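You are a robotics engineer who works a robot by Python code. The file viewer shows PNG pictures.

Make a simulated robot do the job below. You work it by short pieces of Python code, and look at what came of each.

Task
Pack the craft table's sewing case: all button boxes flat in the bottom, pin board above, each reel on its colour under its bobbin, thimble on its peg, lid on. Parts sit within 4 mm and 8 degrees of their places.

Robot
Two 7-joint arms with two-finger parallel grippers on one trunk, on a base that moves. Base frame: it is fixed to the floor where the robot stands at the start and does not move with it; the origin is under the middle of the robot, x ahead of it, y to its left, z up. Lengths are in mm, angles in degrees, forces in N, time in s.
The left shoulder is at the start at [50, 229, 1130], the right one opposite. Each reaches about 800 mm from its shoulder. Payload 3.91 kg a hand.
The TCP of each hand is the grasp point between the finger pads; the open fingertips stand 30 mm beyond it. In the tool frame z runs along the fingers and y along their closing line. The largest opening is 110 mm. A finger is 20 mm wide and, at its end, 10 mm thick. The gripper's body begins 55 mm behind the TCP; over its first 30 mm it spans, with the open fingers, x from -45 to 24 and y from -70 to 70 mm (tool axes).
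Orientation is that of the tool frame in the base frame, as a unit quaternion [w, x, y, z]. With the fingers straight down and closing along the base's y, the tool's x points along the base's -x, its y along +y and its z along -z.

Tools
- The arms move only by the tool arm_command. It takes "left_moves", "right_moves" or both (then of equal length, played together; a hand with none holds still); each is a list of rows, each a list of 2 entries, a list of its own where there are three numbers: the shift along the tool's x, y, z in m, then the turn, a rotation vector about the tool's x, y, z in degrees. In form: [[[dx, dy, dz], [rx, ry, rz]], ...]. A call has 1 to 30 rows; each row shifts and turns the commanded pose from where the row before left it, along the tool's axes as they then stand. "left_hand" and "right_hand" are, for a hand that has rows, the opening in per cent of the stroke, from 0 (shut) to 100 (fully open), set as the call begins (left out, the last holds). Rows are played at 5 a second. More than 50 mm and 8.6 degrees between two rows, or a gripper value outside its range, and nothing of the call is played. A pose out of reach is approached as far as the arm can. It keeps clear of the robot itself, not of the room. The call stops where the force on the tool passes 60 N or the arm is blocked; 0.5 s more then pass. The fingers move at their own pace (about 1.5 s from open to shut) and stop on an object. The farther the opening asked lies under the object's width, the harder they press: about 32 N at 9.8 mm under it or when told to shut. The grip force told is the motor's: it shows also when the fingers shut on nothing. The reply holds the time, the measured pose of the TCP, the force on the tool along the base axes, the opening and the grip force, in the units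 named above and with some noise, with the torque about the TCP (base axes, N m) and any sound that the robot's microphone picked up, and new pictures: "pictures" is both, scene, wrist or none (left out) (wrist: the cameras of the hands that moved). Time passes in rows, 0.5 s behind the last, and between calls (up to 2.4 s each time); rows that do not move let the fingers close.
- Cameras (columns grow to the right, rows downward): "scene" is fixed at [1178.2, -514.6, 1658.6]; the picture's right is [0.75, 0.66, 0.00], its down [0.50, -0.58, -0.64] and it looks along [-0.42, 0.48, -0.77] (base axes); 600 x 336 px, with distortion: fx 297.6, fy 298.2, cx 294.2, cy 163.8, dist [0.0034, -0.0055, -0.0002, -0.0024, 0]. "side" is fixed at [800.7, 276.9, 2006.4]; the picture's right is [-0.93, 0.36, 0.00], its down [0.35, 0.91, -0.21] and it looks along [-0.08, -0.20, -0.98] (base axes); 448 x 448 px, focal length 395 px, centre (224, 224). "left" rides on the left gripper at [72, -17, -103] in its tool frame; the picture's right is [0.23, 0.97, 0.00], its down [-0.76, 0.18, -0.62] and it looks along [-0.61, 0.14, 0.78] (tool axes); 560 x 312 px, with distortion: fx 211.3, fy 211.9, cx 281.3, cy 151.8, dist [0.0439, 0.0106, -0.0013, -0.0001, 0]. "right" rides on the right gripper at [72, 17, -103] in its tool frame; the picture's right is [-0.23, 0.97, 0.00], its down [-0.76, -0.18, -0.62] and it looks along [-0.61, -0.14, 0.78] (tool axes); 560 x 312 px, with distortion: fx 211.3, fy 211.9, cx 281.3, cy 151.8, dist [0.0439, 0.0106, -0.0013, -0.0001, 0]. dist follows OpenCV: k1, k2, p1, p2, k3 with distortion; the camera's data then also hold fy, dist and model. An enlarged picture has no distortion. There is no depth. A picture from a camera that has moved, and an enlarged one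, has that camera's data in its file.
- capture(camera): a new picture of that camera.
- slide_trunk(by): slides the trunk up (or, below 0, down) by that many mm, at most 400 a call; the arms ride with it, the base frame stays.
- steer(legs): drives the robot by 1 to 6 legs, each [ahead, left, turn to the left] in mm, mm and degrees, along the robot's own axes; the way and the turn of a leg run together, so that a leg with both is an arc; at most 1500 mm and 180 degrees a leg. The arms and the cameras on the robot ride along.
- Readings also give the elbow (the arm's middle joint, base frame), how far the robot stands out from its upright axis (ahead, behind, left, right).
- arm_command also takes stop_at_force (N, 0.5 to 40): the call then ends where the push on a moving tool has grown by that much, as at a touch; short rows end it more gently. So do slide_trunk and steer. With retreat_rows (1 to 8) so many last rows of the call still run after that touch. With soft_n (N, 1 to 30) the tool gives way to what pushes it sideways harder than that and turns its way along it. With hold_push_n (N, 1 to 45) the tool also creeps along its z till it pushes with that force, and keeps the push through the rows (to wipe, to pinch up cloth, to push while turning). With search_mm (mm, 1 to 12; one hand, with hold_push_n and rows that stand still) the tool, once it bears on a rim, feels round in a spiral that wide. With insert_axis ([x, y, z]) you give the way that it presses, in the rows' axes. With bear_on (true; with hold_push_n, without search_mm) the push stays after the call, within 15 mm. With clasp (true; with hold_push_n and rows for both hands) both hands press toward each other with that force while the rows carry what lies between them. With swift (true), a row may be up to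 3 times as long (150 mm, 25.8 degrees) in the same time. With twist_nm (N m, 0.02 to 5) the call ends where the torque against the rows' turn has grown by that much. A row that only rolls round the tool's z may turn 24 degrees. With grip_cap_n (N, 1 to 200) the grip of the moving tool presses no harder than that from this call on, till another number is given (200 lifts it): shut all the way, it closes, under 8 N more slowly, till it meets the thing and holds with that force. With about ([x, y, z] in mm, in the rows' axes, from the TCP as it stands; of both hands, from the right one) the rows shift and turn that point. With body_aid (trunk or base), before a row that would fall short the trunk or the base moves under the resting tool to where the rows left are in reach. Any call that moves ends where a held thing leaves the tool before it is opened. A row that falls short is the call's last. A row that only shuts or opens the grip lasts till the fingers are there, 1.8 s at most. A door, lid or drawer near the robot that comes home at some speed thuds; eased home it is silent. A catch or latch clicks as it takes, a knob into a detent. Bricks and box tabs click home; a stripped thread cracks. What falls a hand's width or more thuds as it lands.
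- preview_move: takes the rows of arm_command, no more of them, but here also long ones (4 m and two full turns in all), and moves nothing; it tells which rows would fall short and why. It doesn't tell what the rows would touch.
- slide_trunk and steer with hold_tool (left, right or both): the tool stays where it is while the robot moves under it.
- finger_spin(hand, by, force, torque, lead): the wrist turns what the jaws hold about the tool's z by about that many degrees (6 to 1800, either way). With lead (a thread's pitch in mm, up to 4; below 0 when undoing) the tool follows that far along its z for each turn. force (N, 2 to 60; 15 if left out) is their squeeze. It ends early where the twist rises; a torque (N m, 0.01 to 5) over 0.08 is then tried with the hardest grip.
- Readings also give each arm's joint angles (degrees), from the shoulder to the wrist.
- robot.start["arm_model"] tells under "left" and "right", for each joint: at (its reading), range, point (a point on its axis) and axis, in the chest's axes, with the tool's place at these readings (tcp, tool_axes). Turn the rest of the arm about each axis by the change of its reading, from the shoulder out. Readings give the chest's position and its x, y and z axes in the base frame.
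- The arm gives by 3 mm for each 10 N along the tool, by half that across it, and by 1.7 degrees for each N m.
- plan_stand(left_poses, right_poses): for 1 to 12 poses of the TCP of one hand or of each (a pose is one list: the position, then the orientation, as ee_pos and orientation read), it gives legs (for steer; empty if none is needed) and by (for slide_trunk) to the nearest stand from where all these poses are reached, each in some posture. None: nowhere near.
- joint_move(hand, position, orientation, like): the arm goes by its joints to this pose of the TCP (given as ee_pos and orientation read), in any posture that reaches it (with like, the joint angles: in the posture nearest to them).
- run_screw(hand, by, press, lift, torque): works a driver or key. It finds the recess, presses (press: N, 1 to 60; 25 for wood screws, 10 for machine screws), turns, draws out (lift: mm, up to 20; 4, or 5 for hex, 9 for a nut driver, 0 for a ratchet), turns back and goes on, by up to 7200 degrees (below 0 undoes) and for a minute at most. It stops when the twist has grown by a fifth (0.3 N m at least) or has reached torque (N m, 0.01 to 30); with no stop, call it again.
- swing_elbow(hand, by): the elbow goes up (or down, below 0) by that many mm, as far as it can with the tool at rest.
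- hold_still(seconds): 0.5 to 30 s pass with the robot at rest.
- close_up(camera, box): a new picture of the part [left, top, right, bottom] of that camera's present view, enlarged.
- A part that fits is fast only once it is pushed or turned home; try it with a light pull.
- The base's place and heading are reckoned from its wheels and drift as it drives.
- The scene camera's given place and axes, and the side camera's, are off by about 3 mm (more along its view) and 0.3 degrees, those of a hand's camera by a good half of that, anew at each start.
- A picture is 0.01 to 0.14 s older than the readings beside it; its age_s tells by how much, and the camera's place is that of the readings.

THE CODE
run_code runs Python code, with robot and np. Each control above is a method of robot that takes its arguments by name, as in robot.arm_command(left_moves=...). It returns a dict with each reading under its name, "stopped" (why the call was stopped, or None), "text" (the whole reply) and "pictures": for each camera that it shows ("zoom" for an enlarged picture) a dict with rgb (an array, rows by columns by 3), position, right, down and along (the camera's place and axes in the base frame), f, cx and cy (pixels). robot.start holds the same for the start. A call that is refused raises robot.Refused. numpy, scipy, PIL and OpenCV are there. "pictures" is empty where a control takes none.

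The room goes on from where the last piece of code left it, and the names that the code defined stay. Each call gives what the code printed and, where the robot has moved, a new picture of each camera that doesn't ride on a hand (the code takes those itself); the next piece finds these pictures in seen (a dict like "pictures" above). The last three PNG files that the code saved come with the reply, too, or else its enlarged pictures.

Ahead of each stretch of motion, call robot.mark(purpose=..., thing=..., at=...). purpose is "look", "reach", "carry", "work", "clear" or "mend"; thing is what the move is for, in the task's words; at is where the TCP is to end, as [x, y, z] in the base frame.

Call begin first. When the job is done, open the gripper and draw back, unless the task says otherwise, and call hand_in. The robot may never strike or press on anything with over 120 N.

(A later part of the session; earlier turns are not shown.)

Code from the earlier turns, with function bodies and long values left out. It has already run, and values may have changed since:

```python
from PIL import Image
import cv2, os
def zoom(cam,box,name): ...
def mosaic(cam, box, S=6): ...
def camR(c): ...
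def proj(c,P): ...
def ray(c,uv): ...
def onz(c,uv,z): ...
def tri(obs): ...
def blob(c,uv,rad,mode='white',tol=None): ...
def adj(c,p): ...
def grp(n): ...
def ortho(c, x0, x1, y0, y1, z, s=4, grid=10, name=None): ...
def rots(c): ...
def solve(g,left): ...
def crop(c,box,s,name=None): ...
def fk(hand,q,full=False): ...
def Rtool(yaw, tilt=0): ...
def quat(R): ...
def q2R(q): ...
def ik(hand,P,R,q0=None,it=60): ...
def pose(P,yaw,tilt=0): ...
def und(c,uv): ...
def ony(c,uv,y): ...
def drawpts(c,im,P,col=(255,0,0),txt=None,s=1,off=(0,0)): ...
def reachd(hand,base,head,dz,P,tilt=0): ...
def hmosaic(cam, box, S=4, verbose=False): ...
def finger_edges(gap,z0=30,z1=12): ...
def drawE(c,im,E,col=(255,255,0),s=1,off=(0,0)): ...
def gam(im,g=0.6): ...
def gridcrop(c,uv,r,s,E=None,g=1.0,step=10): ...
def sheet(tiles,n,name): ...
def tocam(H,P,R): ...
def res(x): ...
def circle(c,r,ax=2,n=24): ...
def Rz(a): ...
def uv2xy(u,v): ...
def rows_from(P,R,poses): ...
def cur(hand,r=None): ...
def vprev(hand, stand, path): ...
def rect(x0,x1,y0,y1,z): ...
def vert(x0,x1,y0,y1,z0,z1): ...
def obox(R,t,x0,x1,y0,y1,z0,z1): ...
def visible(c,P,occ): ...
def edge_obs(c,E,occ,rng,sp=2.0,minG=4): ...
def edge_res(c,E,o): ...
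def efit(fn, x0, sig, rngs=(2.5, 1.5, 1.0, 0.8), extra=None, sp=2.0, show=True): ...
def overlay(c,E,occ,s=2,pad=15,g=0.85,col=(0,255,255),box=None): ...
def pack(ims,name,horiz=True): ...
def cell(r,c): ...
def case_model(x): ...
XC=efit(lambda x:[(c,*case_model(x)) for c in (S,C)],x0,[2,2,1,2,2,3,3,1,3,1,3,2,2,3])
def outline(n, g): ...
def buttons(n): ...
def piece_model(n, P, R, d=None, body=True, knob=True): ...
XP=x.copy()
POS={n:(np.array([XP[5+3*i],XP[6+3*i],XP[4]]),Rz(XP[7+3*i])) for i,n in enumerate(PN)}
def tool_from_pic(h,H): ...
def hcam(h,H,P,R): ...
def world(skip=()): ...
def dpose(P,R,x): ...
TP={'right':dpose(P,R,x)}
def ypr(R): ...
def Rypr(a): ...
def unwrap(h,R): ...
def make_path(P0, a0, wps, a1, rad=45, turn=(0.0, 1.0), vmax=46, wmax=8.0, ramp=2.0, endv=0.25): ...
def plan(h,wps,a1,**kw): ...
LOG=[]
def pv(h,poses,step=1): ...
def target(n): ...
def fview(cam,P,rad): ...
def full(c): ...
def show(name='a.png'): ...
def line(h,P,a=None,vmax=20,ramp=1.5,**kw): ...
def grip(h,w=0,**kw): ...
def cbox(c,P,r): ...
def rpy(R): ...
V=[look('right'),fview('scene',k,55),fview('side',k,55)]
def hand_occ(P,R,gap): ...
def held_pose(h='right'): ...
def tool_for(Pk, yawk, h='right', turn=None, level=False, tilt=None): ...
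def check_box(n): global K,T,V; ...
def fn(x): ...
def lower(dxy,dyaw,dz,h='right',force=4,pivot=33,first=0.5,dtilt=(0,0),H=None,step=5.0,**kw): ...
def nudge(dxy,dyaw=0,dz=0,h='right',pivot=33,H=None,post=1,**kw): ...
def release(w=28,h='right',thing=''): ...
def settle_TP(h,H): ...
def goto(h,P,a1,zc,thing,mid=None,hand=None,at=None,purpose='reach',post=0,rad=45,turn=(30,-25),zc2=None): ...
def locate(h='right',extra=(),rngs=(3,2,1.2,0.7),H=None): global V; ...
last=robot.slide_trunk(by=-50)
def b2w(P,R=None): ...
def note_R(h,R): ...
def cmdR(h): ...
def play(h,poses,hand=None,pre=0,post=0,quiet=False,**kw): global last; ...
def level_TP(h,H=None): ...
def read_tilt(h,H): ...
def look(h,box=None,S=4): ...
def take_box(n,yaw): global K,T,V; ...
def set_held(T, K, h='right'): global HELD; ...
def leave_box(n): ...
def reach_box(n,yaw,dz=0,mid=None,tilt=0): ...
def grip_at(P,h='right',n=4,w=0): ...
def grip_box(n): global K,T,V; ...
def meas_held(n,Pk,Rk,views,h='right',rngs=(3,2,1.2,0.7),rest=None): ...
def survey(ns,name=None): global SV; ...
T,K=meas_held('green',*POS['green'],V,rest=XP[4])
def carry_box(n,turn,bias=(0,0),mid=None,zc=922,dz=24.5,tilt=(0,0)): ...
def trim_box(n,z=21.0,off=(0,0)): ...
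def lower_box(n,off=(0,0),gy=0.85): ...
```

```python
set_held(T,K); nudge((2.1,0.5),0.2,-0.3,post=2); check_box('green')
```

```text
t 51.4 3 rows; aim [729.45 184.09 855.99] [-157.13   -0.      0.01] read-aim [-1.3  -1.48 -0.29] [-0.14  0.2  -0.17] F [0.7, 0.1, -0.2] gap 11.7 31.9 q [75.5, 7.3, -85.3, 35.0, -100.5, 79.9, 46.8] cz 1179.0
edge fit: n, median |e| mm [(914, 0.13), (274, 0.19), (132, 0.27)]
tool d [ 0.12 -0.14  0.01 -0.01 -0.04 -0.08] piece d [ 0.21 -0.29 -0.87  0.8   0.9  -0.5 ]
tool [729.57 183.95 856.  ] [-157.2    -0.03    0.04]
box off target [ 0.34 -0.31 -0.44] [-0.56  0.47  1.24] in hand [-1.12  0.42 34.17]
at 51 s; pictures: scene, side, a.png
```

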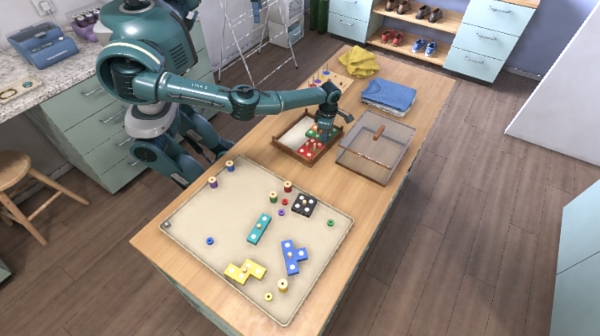

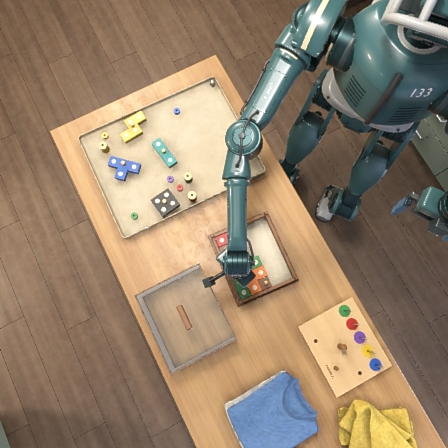

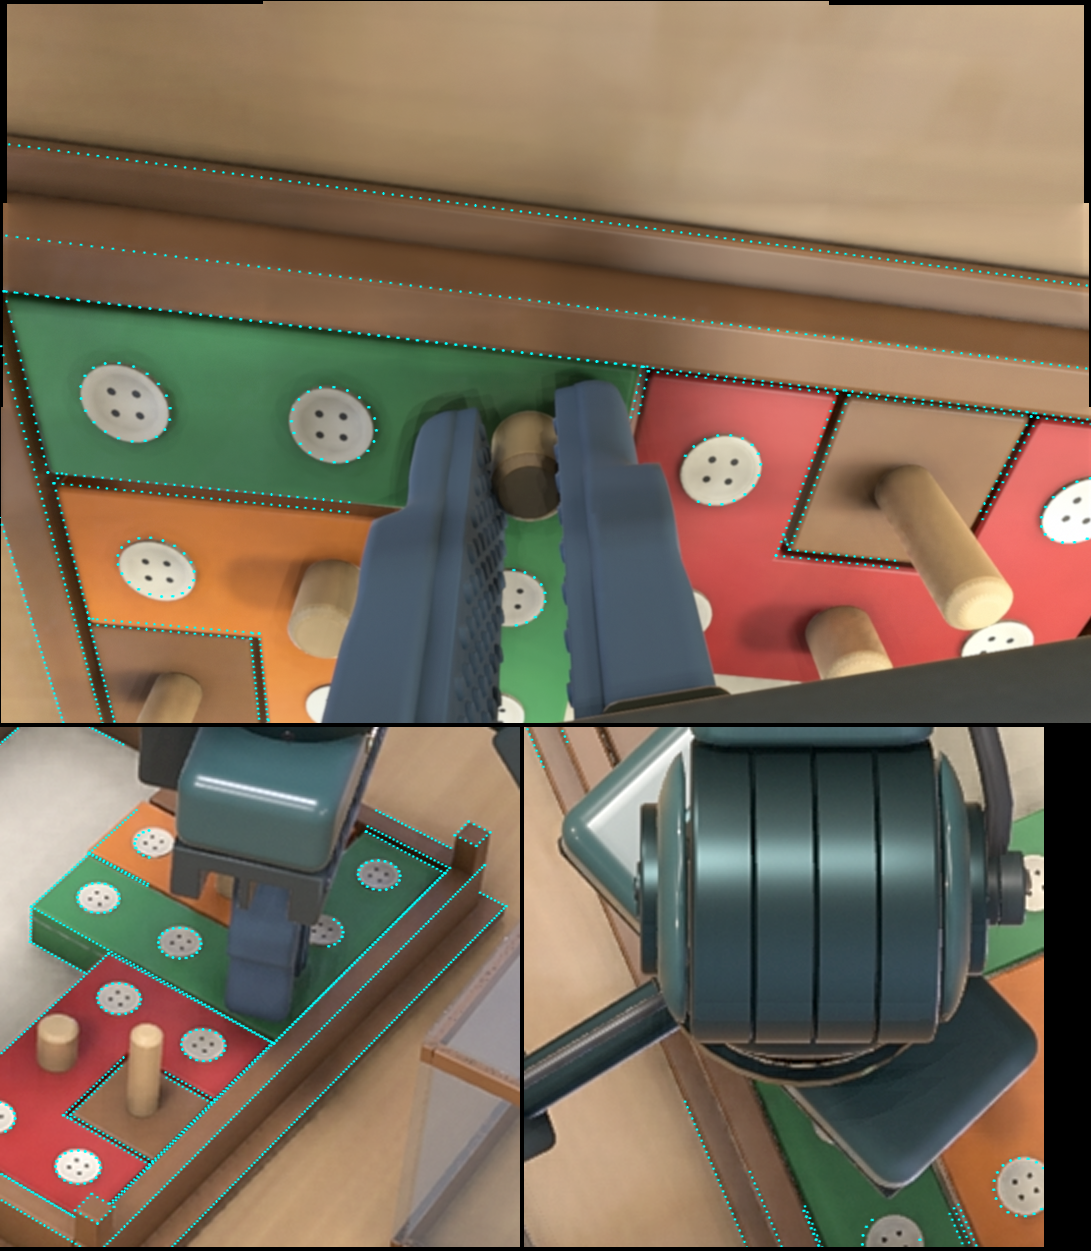

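```python
def meas_held(n,Pk,Rk,views,h='right',rngs=(3,2,1.2,0.7),rest=None,stiff=False):
    P,R=TP[h]; E,occ=world(skip=(n,)); gap=last[h+'_finger_gap']+1.5; H=views[0]; rt=ypr(cur(h)[1])[1:]*0.4+0.6*ypr(tool_from_pic(h,H)[1])[1:]
    ph,rh=(Pk-P)@R,R.T@Rk; nb=20*len(buttons(n))
    def poses(x):
        p,r=dpose(P,R,x[:6]); a,b=dpose(ph,rh,x[6:]); return (p,r),(p+r@a,r@b)
    def fn(x):
        (p,r),(pk,rk)=poses(x); e,o=piece_model(n,pk,rk); oc=occ+o+hand_occ(p,r,gap)
        if stiff: e=e[-nb:]
        return [(hcam(h,H,p,r),np.concatenate([E,e]),oc)]+[(c,e,oc) for c in views[1:]]
    def extra(x):
        (p,r),(pk,rk)=poses(x); o=(ypr(r)[1:]-rt)/0.12
        return o if rest is None else np.r_[o,(pk[2]-rest)/0.08,rpy(rk)[1:]/0.15]
    x=efit(fn,np.zeros(12),[2,2,2,.4,.4,.5]+([.3,.3,.15,.15,.15,.5] if stiff else [2,2,1.5,1,1,2]),rngs=rngs,sp=1.5,extra=extra)
    print('tool d',x[:6],'in hand d',x[6:])
    m=fn(x); ims=[overlay(*m[0],s=1,box=full(H))]
    if len(m)>1: ims.append(pack([overlay(q[0],np.concatenate([q[1]]+([E] if Pk[1]>0 else [])),q[2],s=2,box=cbox(q[0],Pk,130)) for q in m[1:]],None))
    im=pack(ims,None,False); Image.fromarray(cv2.resize(im,None,fx=0.75,fy=0.75,interpolation=cv2.INTER_AREA)).save('a.png')
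    return poses(x)
def check_box(n,stiff=True):
    global V,T,K
    Pk,Rk=held_pose(); V=[look('right'),fview('scene',Pk,80),fview('side',Pk,80)]
    T,K=meas_held(n,Pk,Rk,V,stiff=stiff); print('box off target',K[0]-target(n),rpy(K[1])-[XC[2],0,0],'in hand',(K[0]-T[0])@T[1])
def grip_box(n,dz=32.8):
    global V,T,K
    k=POS[n][0]; grip_at(k+[0,0,dz]); V=[look('right'),fview('scene',k,80)]
    T,K=meas_held(n,*POS[n],V,rest=XP[4]); print('box',K[0]-k,rpy(K[1]),'in hand',(K[0]-T[0])@T[1])
TP['right']=T; settle_TP('right',None); POS['green']=(target('green'),Rz(XC[2])); release(28,thing='green button box')
reach_box('yellow',-78,dz=0.5); survey(['orange','red','green'],'b.png')
```

```text
19 every row is in reach
t 56.3 19 rows; aim [ 869.86 -373.7   853.16] [-78.  -0.   0.] read-aim [ 0.2  -1.81  0.34] [-0.03 -0.25 -0.06] F [0.0, 1.1, 0.4] gap 27.8 0.1 q [61.6, 84.4, -84.8, 68.0, -83.4, 67.7, -78.3] cz 1179.0
edge fit: n, median |e| mm [(255, 0.11)]
tool d [-0.82 -0.56  0.98  0.07  0.07 -0.17] [0.09 0.12 0.19 0.09 0.09 0.12]
off [-0.82 -0.54  1.48]
edge fit: n, median |e| mm [(464, 0.13), (1763, 0.08)]
case moved [-0.01  0.13 -0.01] z 0.42388825818027537
orange off [-1.02  0.01] 0.11
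red off [-0.15  0.35] -0.11
green off [0.47 0.35] 0.12
at 56 s; pictures: scene, side, a.png, b.png
```

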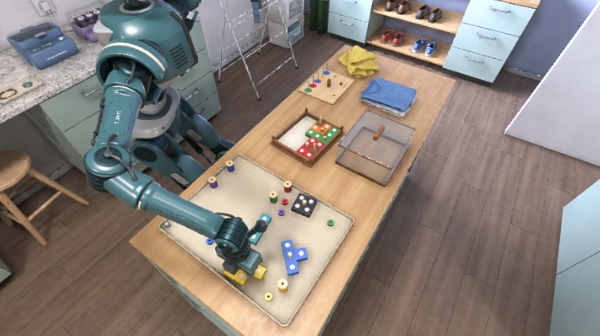

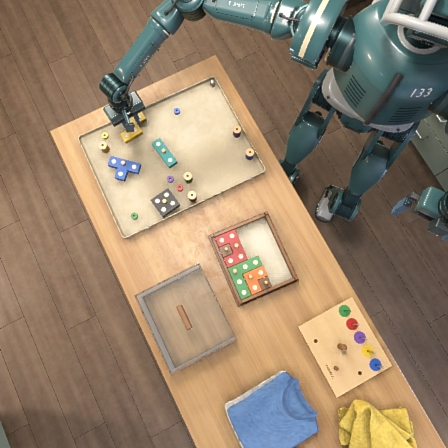

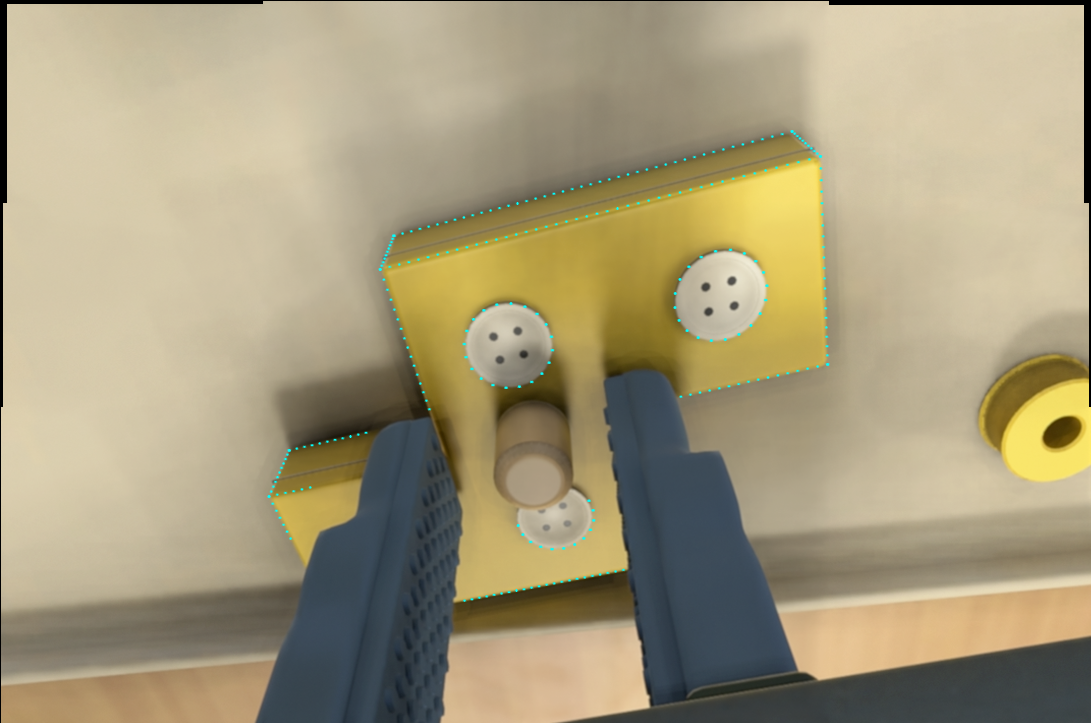

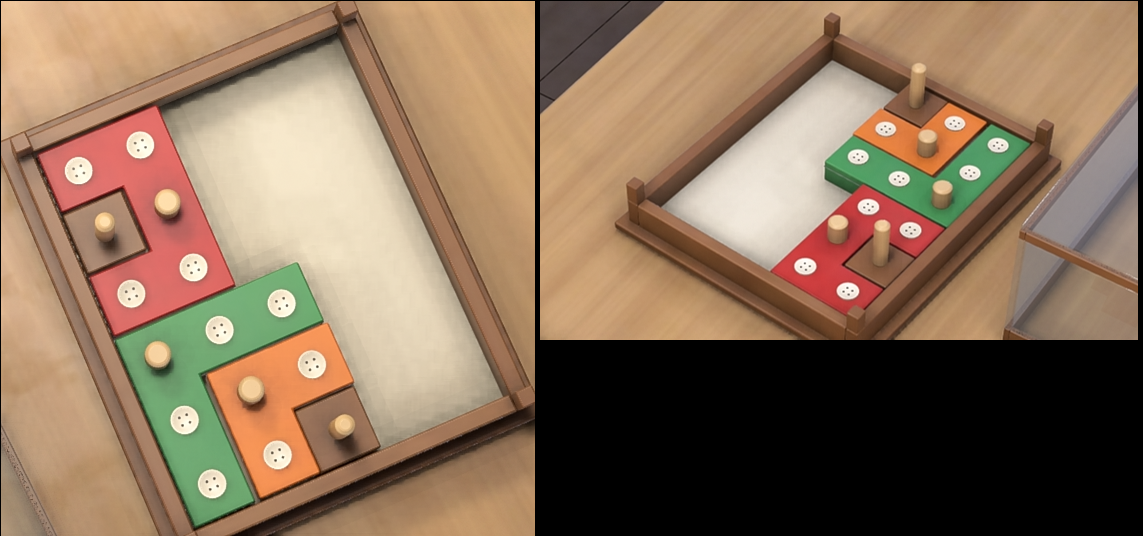

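```python
def slow_tail(P,R,d=(9,5,2.2,0.6,0)): return [(np.array(P)+[0,0,z],R) for z in d]
def carry_to(h,Pt,a1,zc,mid=None,tail=(9,5,2.2,0.6,0),rad=45,zc0=None,turn=(35,-25),**kw):
    P=TP[h][0]; top=Pt+[0,0,tail[0]+6]
    w=[np.r_[P[:2],zc0 or zc]]+([np.r_[m,zc] if len(m)==2 else np.array(m) for m in mid] if mid is not None else [])+[np.r_[Pt[:2],zc],top]
    ps=plan(h,w,a1,rad=rad,turn=turn,**kw)
    if np.linalg.norm(ps[-2][0]-ps[-1][0])<9: ps=ps[:-1]
    ps+=slow_tail(Pt,Rypr(a1),tail); s=pv(h,ps,2 if len(ps)>30 else 1); print(len(ps),s)
    assert s.startswith('every')
    return play(h,ps)
def carry_box(n,turn,bias=(0,0),mid=None,zc=934,dz=23.5,tilt=(0,0)):
    t=target(n); Pt,a1=tool_for(t+[bias[0]-1.2,bias[1]-0.3,dz+1.2],XC[2]+0.1,turn=turn,tilt=tilt)
    robot.mark(purpose='carry',thing=n+' button box',at=[float(v) for v in Pt-[0,0,dz]])
    carry_to('right',Pt,a1,zc,mid,zc0=922)
grip_box('yellow',33.3); set_held(T,K); carry_box('yellow',80); check_box('yellow',False)
```

```text
t 57.2 4 rows; aim [ 869.86 -373.7   852.96] [-77.96  -0.06  -0.05] read-aim [-1.01  0.28 -0.06] [-0.07 -0.19 -0.01] F [0.3, 0.0, 0.2] gap 11.6 32.0 q [61.6, 84.1, -84.8, 67.7, -83.3, 67.6, -78.4] cz 1179.0
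edge fit: n, median |e| mm [(263, 0.11), (225, 0.14)]
tool d [ 0.09  0.03  0.25  0.21  0.   -0.01] in hand d [-0.31  0.04  0.25  0.08 -0.18 -0.12]
box [ 0.19 -0.14 -0.  ] [-77.53   0.03  -0.04] in hand [-0.34  0.07 33.55]
22 every row is in reach
t 61.7 22 rows; aim [643.31 145.61 880.53] [ 2.04 -0.    0.  ] read-aim [ 0.18  0.37 -2.83] [-0.3  -0.23  0.  ] F [0.3, 0.5, -0.4] gap 11.6 31.4 q [75.6, 21.7, -87.8, 74.2, -101.9, 83.3, -87.2] cz 1180.1
edge fit: n, median |e| mm [(919, 0.09), (315, 0.15), (38, 0.31)]
tool d [ 0.23  1.12 -2.56  0.01  0.27 -0.33] in hand d [-0.03  0.   -0.01 -0.07 -0.02 -0.  ]
box off target [-1.1   0.83 22.15] [-0.23  0.17  0.11] in hand [-0.37  0.07 33.54]
at 62 s; pictures: scene, side, a.png
```

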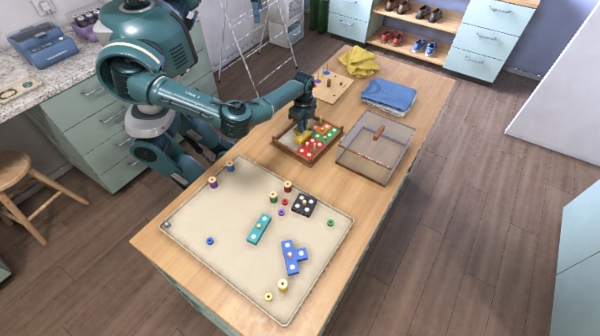

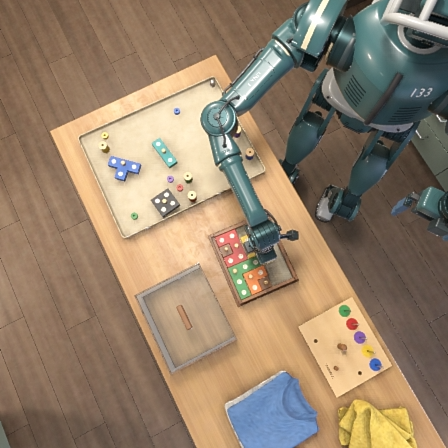

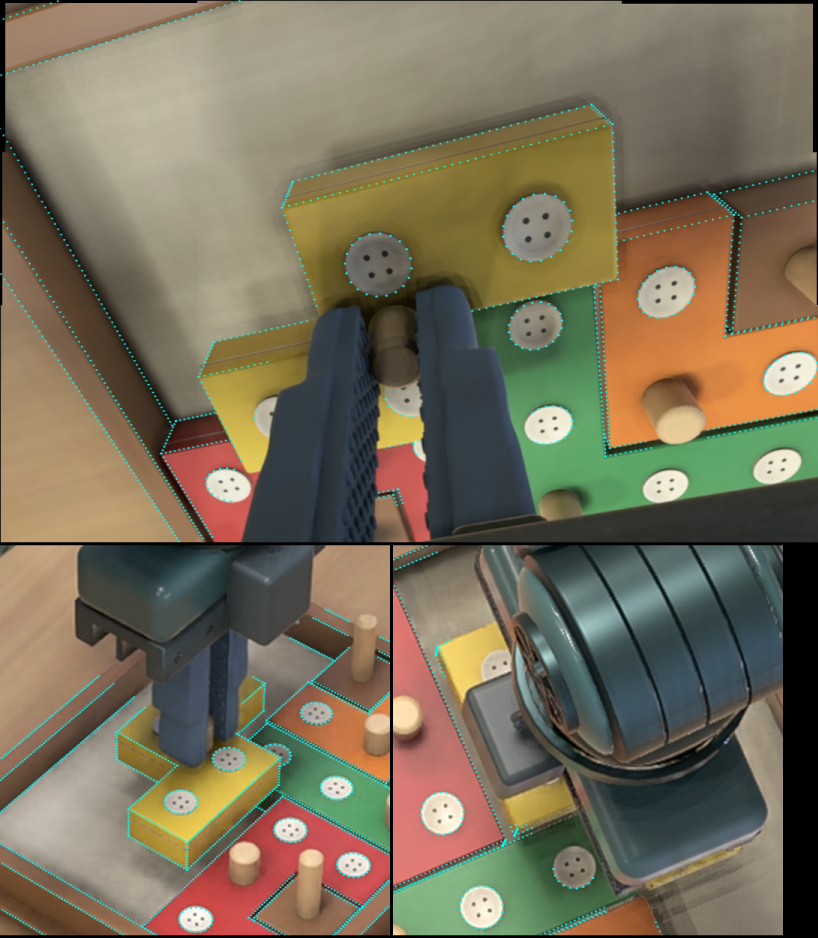

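```python
lower_box('yellow',off=(0.4,0.3)); check_box('yellow')
```

```text
t 63.4 7 rows; aim [644.9  146.2  855.71] [ 2.18 -0.03  0.02] read-aim [ 0.39 -0.21 -0.11] [ 0.13  0.14 -0.25] F [-0.2, -0.2, 0.1] gap 11.6 31.7 q [73.9, 20.8, -88.8, 71.9, -103.1, 81.3, -88.7] cz 1180.1
edge fit: n, median |e| mm [(535, 0.08), (40, 0.14)]
tool d [ 0.45  0.19  0.75 -0.25 -0.09  0.12] in hand d [ 0.17  0.03 -0.17  0.05 -0.06 -0.23]
box off target [0.73 0.37 0.82] [ 0.32  0.03 -0.2 ] in hand [-0.2   0.1  33.37]
at 63 s; pictures: scene, side, a.png
```

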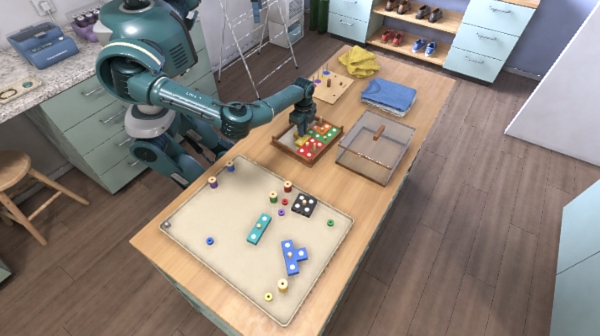

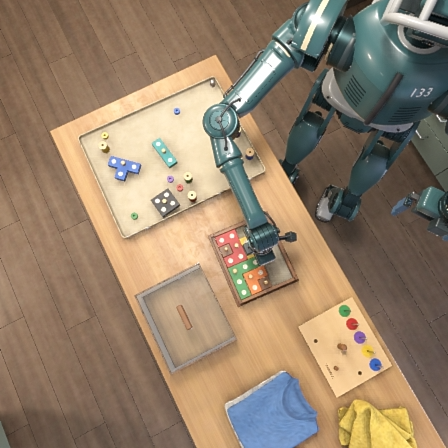

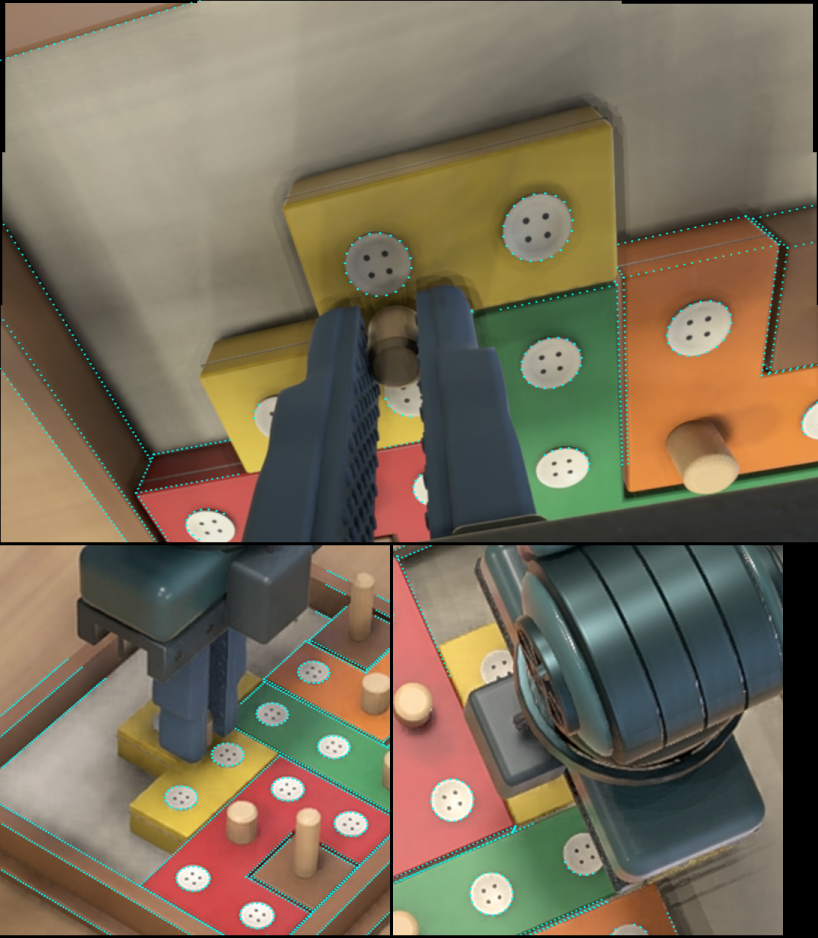

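```python
leave_box('yellow'); reach_box('blue',-112,dz=-0.3); survey(['orange','red','green','yellow'])
```

```text
20 every row is in reach
t 68.3 20 rows; aim [ 936.87 -258.56  852.36] [-112.   -0.    0.] read-aim [ 0.16 -0.42  1.64] [-0.07  0.13 -0.22] F [0.2, -0.6, 1.3] gap 27.5 0.0 q [67.1, 59.5, -78.4, 41.9, -91.4, 76.1, -44.9] cz 1181.7
edge fit: n, median |e| mm [(338, 0.16)]
tool d [-0.04 -0.53  1.21 -0.01  0.11  0.03] [0.08 0.1  0.14 0.09 0.07 0.1 ]
off [-0.09 -0.53  0.91]
edge fit: n, median |e| mm [(563, 0.11), (1838, 0.08)]
case moved [-0.01  0.15 -0.01] z 0.4465002220601278
orange off [-1.02  0.  ] 0.1
red off [0.02 0.34] -0.0
green off [0.48 0.35] 0.12
yellow off [1.08 0.26] 0.18
at 68 s; pictures: scene, side, a.png
```

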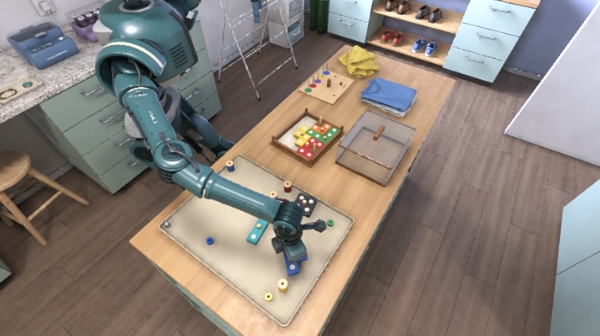

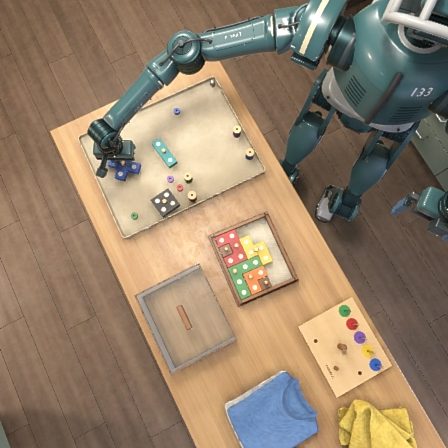

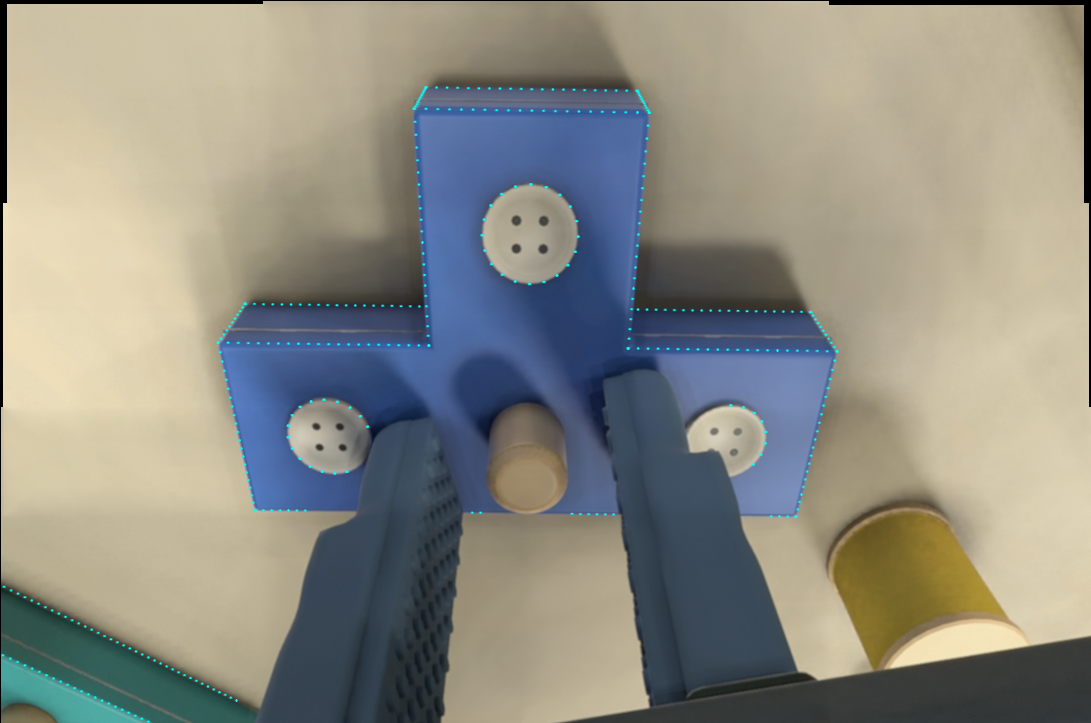

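```python
grip_box('blue',33.5); set_held(T,K); carry_box('blue',38.5,bias=(1.0,0.3),dz=24.5); check_box('blue',False)
```

```text
t 69.1 1 rows; aim [ 936.79 -259.09  853.57] [-112.01    0.02   -0.02] read-aim [0.25 0.01 0.33] [-0.06  0.11 -0.2 ] F [0.0, 0.1, -0.8] gap 11.6 32.7 q [67.1, 59.5, -78.4, 41.9, -91.4, 76.2, -45.0] cz 1181.7
edge fit: n, median |e| mm [(364, 0.12), (153, 0.25)]
tool d [ 0.33 -0.27 -0.2  -0.07  0.21  0.16] in hand d [ 0.05  0.11 -0.22 -0.13  0.14  0.18]
box [ 0.33 -0.3   0.01] [-36.16   0.04  -0.01] in hand [ 0.59  0.01 33.7 ]
20 every row is in reach
t 73.3 20 rows; aim [630.59  76.79 881.67] [-73.42  -0.     0.  ] read-aim [-0.47 -0.2  -1.97] [-0.12  0.16 -0.02] F [0.7, -1.2, -0.8] gap 11.5 32.5 q [74.0, 34.4, -87.5, 93.3, -103.6, 84.5, -5.4] cz 1179.9
edge fit: n, median |e| mm [(793, 0.11), (326, 0.21), (84, 0.18)]
tool d [ 0.22  1.3  -0.99 -0.06 -0.12 -0.24] in hand d [ 0.05  0.01 -0.07 -0.06  0.08  0.18]
box off target [ 0.09  1.31 24.78] [-0.32 -0.15  0.05] in hand [ 0.63  0.02 33.63]
at 73 s; pictures: scene, side, a.png
```

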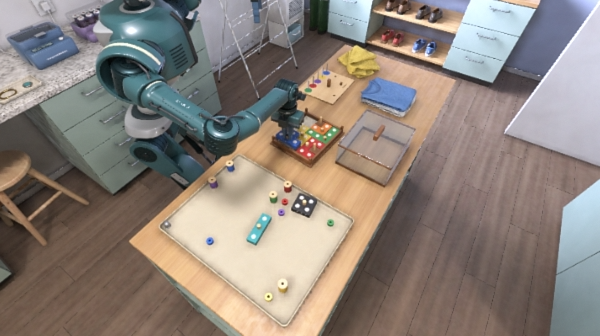

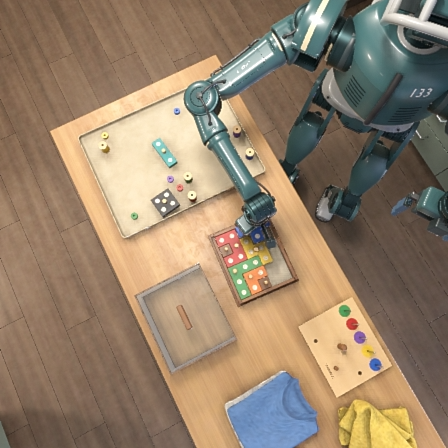

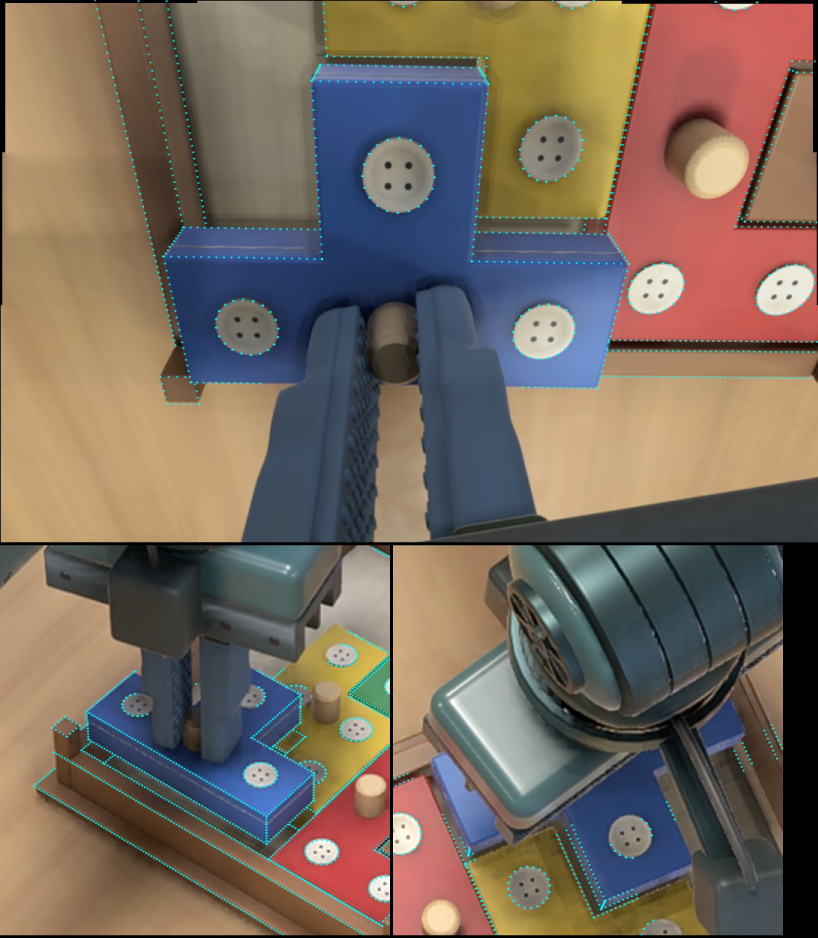

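```python
def lower_box(n,off=(0,0),gy=0.7):
    e=K[0]-target(n)-[off[0],off[1],0]; set_held(T,K)
    return lower(-e[:2],gy*(XC[2]-rpy(K[1])[0]),e[2]+0.2)
lower_box('blue',off=(0.1,0.0)); check_box('blue')
```

```text
t 75.1 8 rows; aim [630.89  76.76 855.7 ] [-73.19   0.03   0.01] read-aim [-0.66 -1.46 -0.2 ] [ 0.07  0.2  -0.13] F [-2.2, -0.2, 3.5] gap 11.5 32.8 q [71.7, 34.0, -88.6, 91.8, -105.5, 81.9, -6.5] cz 1179.9
edge fit: n, median |e| mm [(596, 0.13), (38, 0.07), (10, 0.08)]
tool d [-0.53 -0.2   0.67 -0.2   0.    0.07] in hand d [ 0.02 -0.08 -0.08  0.07  0.01 -0.29]
box off target [-0.51 -0.32  0.55] [ 0.26 -0.07 -0.16] in hand [ 0.66 -0.06 33.55]
at 75 s; pictures: scene, side, a.png
```

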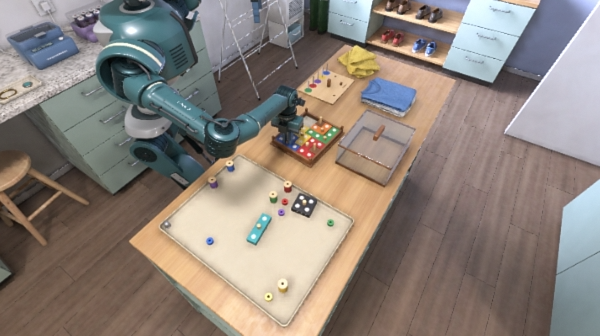

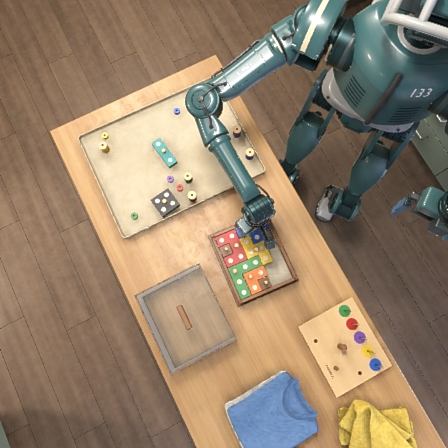

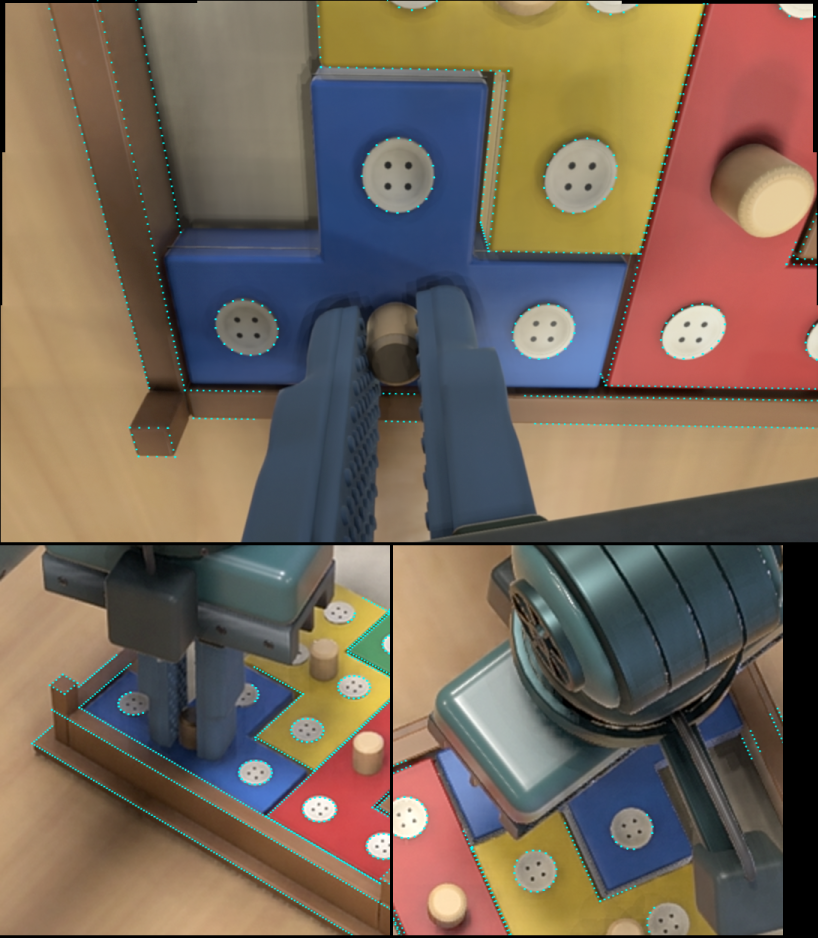

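```python
leave_box('blue'); reach_box('black',-74.4,dz=-0.3); survey(['orange','red','green','yellow','blue'])
```

```text
12 every row is in reach
t 78.6 12 rows; aim [855.   -93.81 852.36] [-74.4  -0.    0. ] read-aim [-1.39 -1.6   0.34] [-0.13  0.07 -0.09] F [-0.3, 0.2, 0.2] gap 27.5 0.0 q [71.0, 53.4, -84.8, 66.3, -96.3, 76.3, -50.6] cz 1181.3
edge fit: n, median |e| mm [(221, 0.07)]
tool d [-1.22 -0.07  0.14 -0.02  0.02 -0.11] [0.09 0.15 0.21 0.09 0.1  0.18]
off [-1.23 -0.05 -0.16]
edge fit: n, median |e| mm [(623, 0.08), (1277, 0.07)]
case moved [-0.03  0.15 -0.02] z 0.4207999115047749
orange off [-1.02  0.02] 0.1
red off [0.03 0.34] -0.0
green off [0.48 0.36] 0.12
yellow off [1.09 0.24] 0.15
blue off [-0.47 -0.37] 0.37
at 79 s; pictures: scene, side, a.png
```

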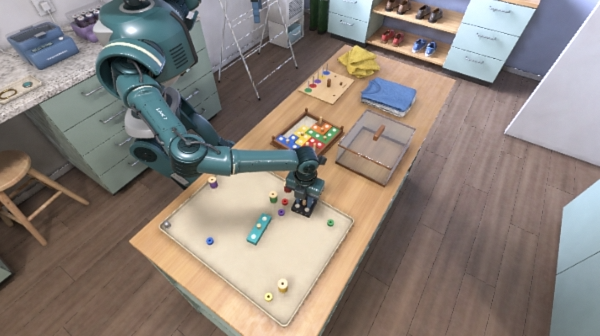

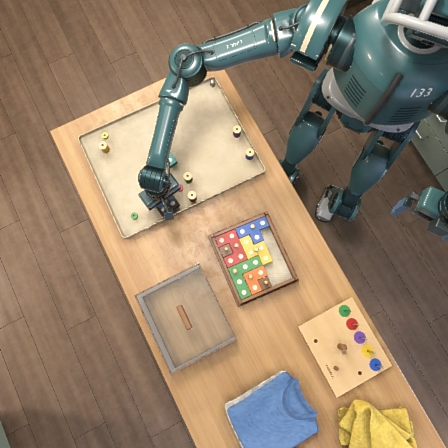

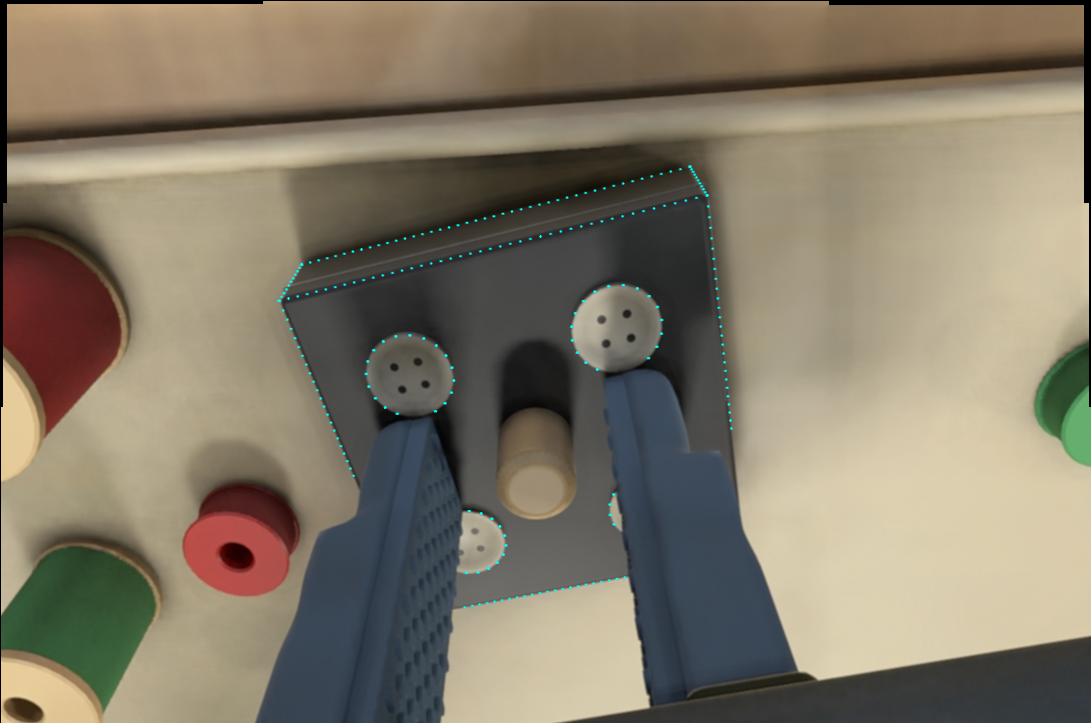

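```python
grip_box('black',33.0); set_held(T,K); carry_box('black',-13,bias=(0.6,-1.5),dz=24.0); check_box('black',False)
```

```text
t 79.4 4 rows; aim [855.   -93.81 852.66] [-74.38   0.06  -0.02] read-aim [-1.2  -0.4  -0.66] [-0.15  0.01 -0.07] F [0.0, 0.2, 0.0] gap 11.6 32.0 q [71.0, 53.2, -84.8, 65.8, -96.2, 76.3, -50.9] cz 1181.2
edge fit: n, median |e| mm [(218, 0.05), (254, 0.14)]
tool d [ 0.23 -0.2  -0.27  0.1   0.05 -0.22] in hand d [ 0.38 -0.   -0.28  0.03 -0.11 -0.22]
box [0.1  0.22 0.  ] [15.55  0.04 -0.01] in hand [ 0.41  0.01 32.72]
19 every row is in reach
t 83.4 19 rows; aim [606.82 227.32 880.19] [-87.54  -0.     0.  ] read-aim [ 1.76 -0.56 -0.89] [ 0.   -0.16  0.  ] F [0.5, 1.0, -0.7] gap 11.6 32.4 q [75.8, 4.2, -86.1, 54.1, -103.2, 83.9, -0.8] cz 1181.2
edge fit: n, median |e| mm [(912, 0.18), (268, 0.34), (24, 0.13)]
tool d [ 2.37 -0.92 -2.01  0.15 -0.04  0.45] in hand d [ 1.57 -0.05 -0.63 -0.2  -1.21 -0.02]
box off target [ 1.66 -1.07 23.82] [ 0.57 -0.25 -1.04] in hand [ 1.98 -0.04 32.09]
at 83 s; pictures: scene, side, a.png
```

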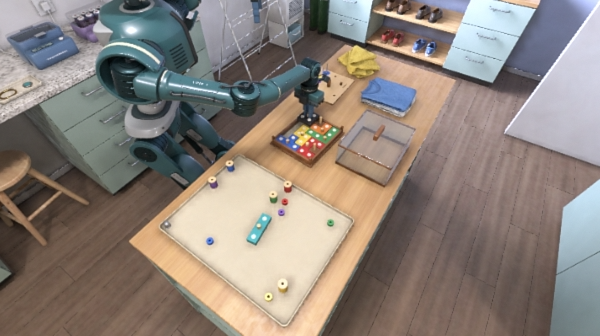

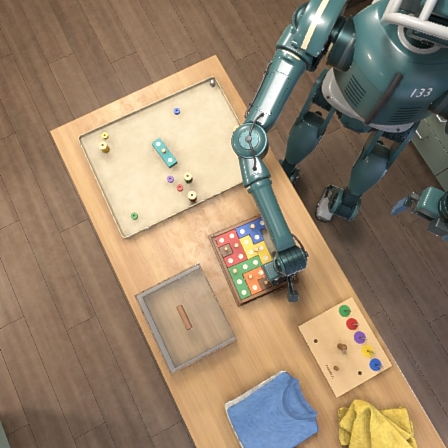

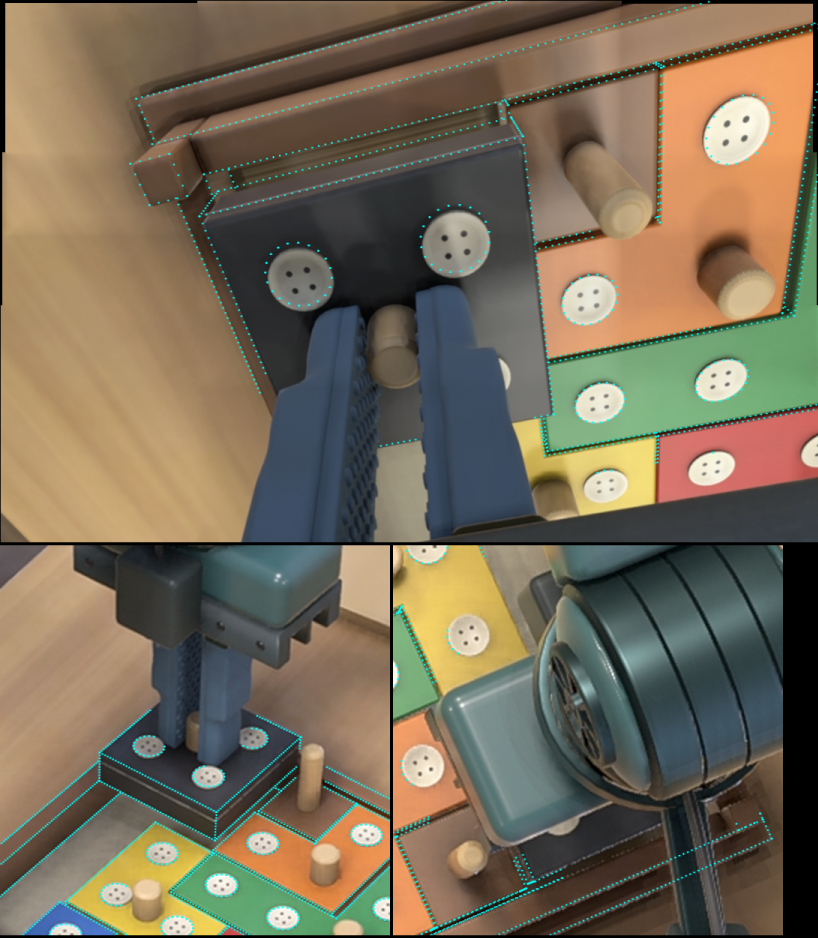

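```python
Pk,Rk=held_pose(); T,K=meas_held('black',Pk,Rk,V,stiff=True); print(K[0]-target('black'),rpy(K[1])-[XC[2],0,0])
```

```text
edge fit: n, median |e| mm [(771, 0.18), (49, 0.55)]
tool d [ 2.39 -0.8  -1.76  0.18 -0.03  0.41] in hand d [ 0.19 -0.06 -0.16 -0.01 -0.02 -0.01]
[ 1.73 -2.31 23.61] [ 0.53 -0.05  0.19]
at 83 s; pictures: a.png
```

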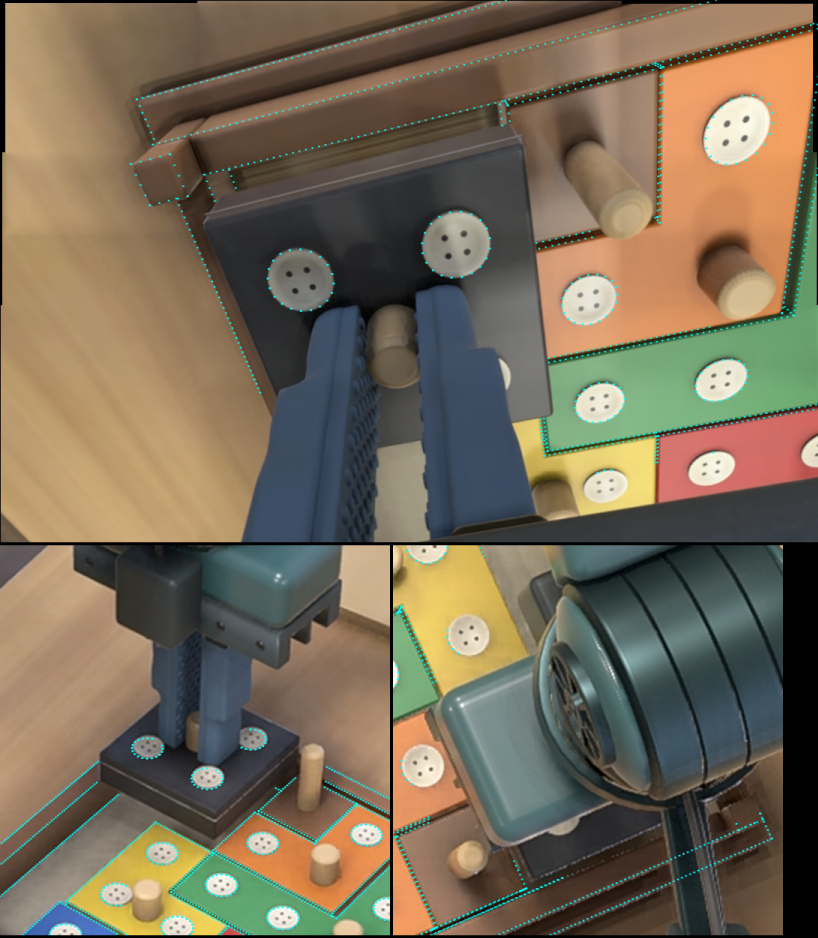

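```python
def trim_box(n,z=21.0,off=(0,0)):
    e=K[0]-target(n)-[off[0],off[1],z]; set_held(T,K); nudge(-e[:2],0.7*(XC[2]-rpy(K[1])[0]),-e[2],post=2); check_box(n)
trim_box('black',20.8,off=(-0.2,0.1))
```

```text
t 84.0 3 rows; aim [607.27 229.03 875.63] [-87.89  -0.02   0.02] read-aim [ 0.29  0.23 -0.53] [-0.13 -0.06  0.06] F [0.4, 0.2, -0.1] gap 11.6 32.0 q [75.5, 3.5, -86.2, 53.2, -103.4, 83.6, -0.5] cz 1181.3
edge fit: n, median |e| mm [(722, 0.16), (49, 0.38)]
tool d [-0.15 -0.43 -0.72  0.1  -0.03  0.35] in hand d [ 0.11  0.05 -0.18 -0.02 -0.03  0.26]
box off target [-0.28 -0.16 20.27] [ 0.25 -0.1   0.27] in hand [ 0.7  -0.   32.38]
at 84 s; pictures: scene, side, a.png
```

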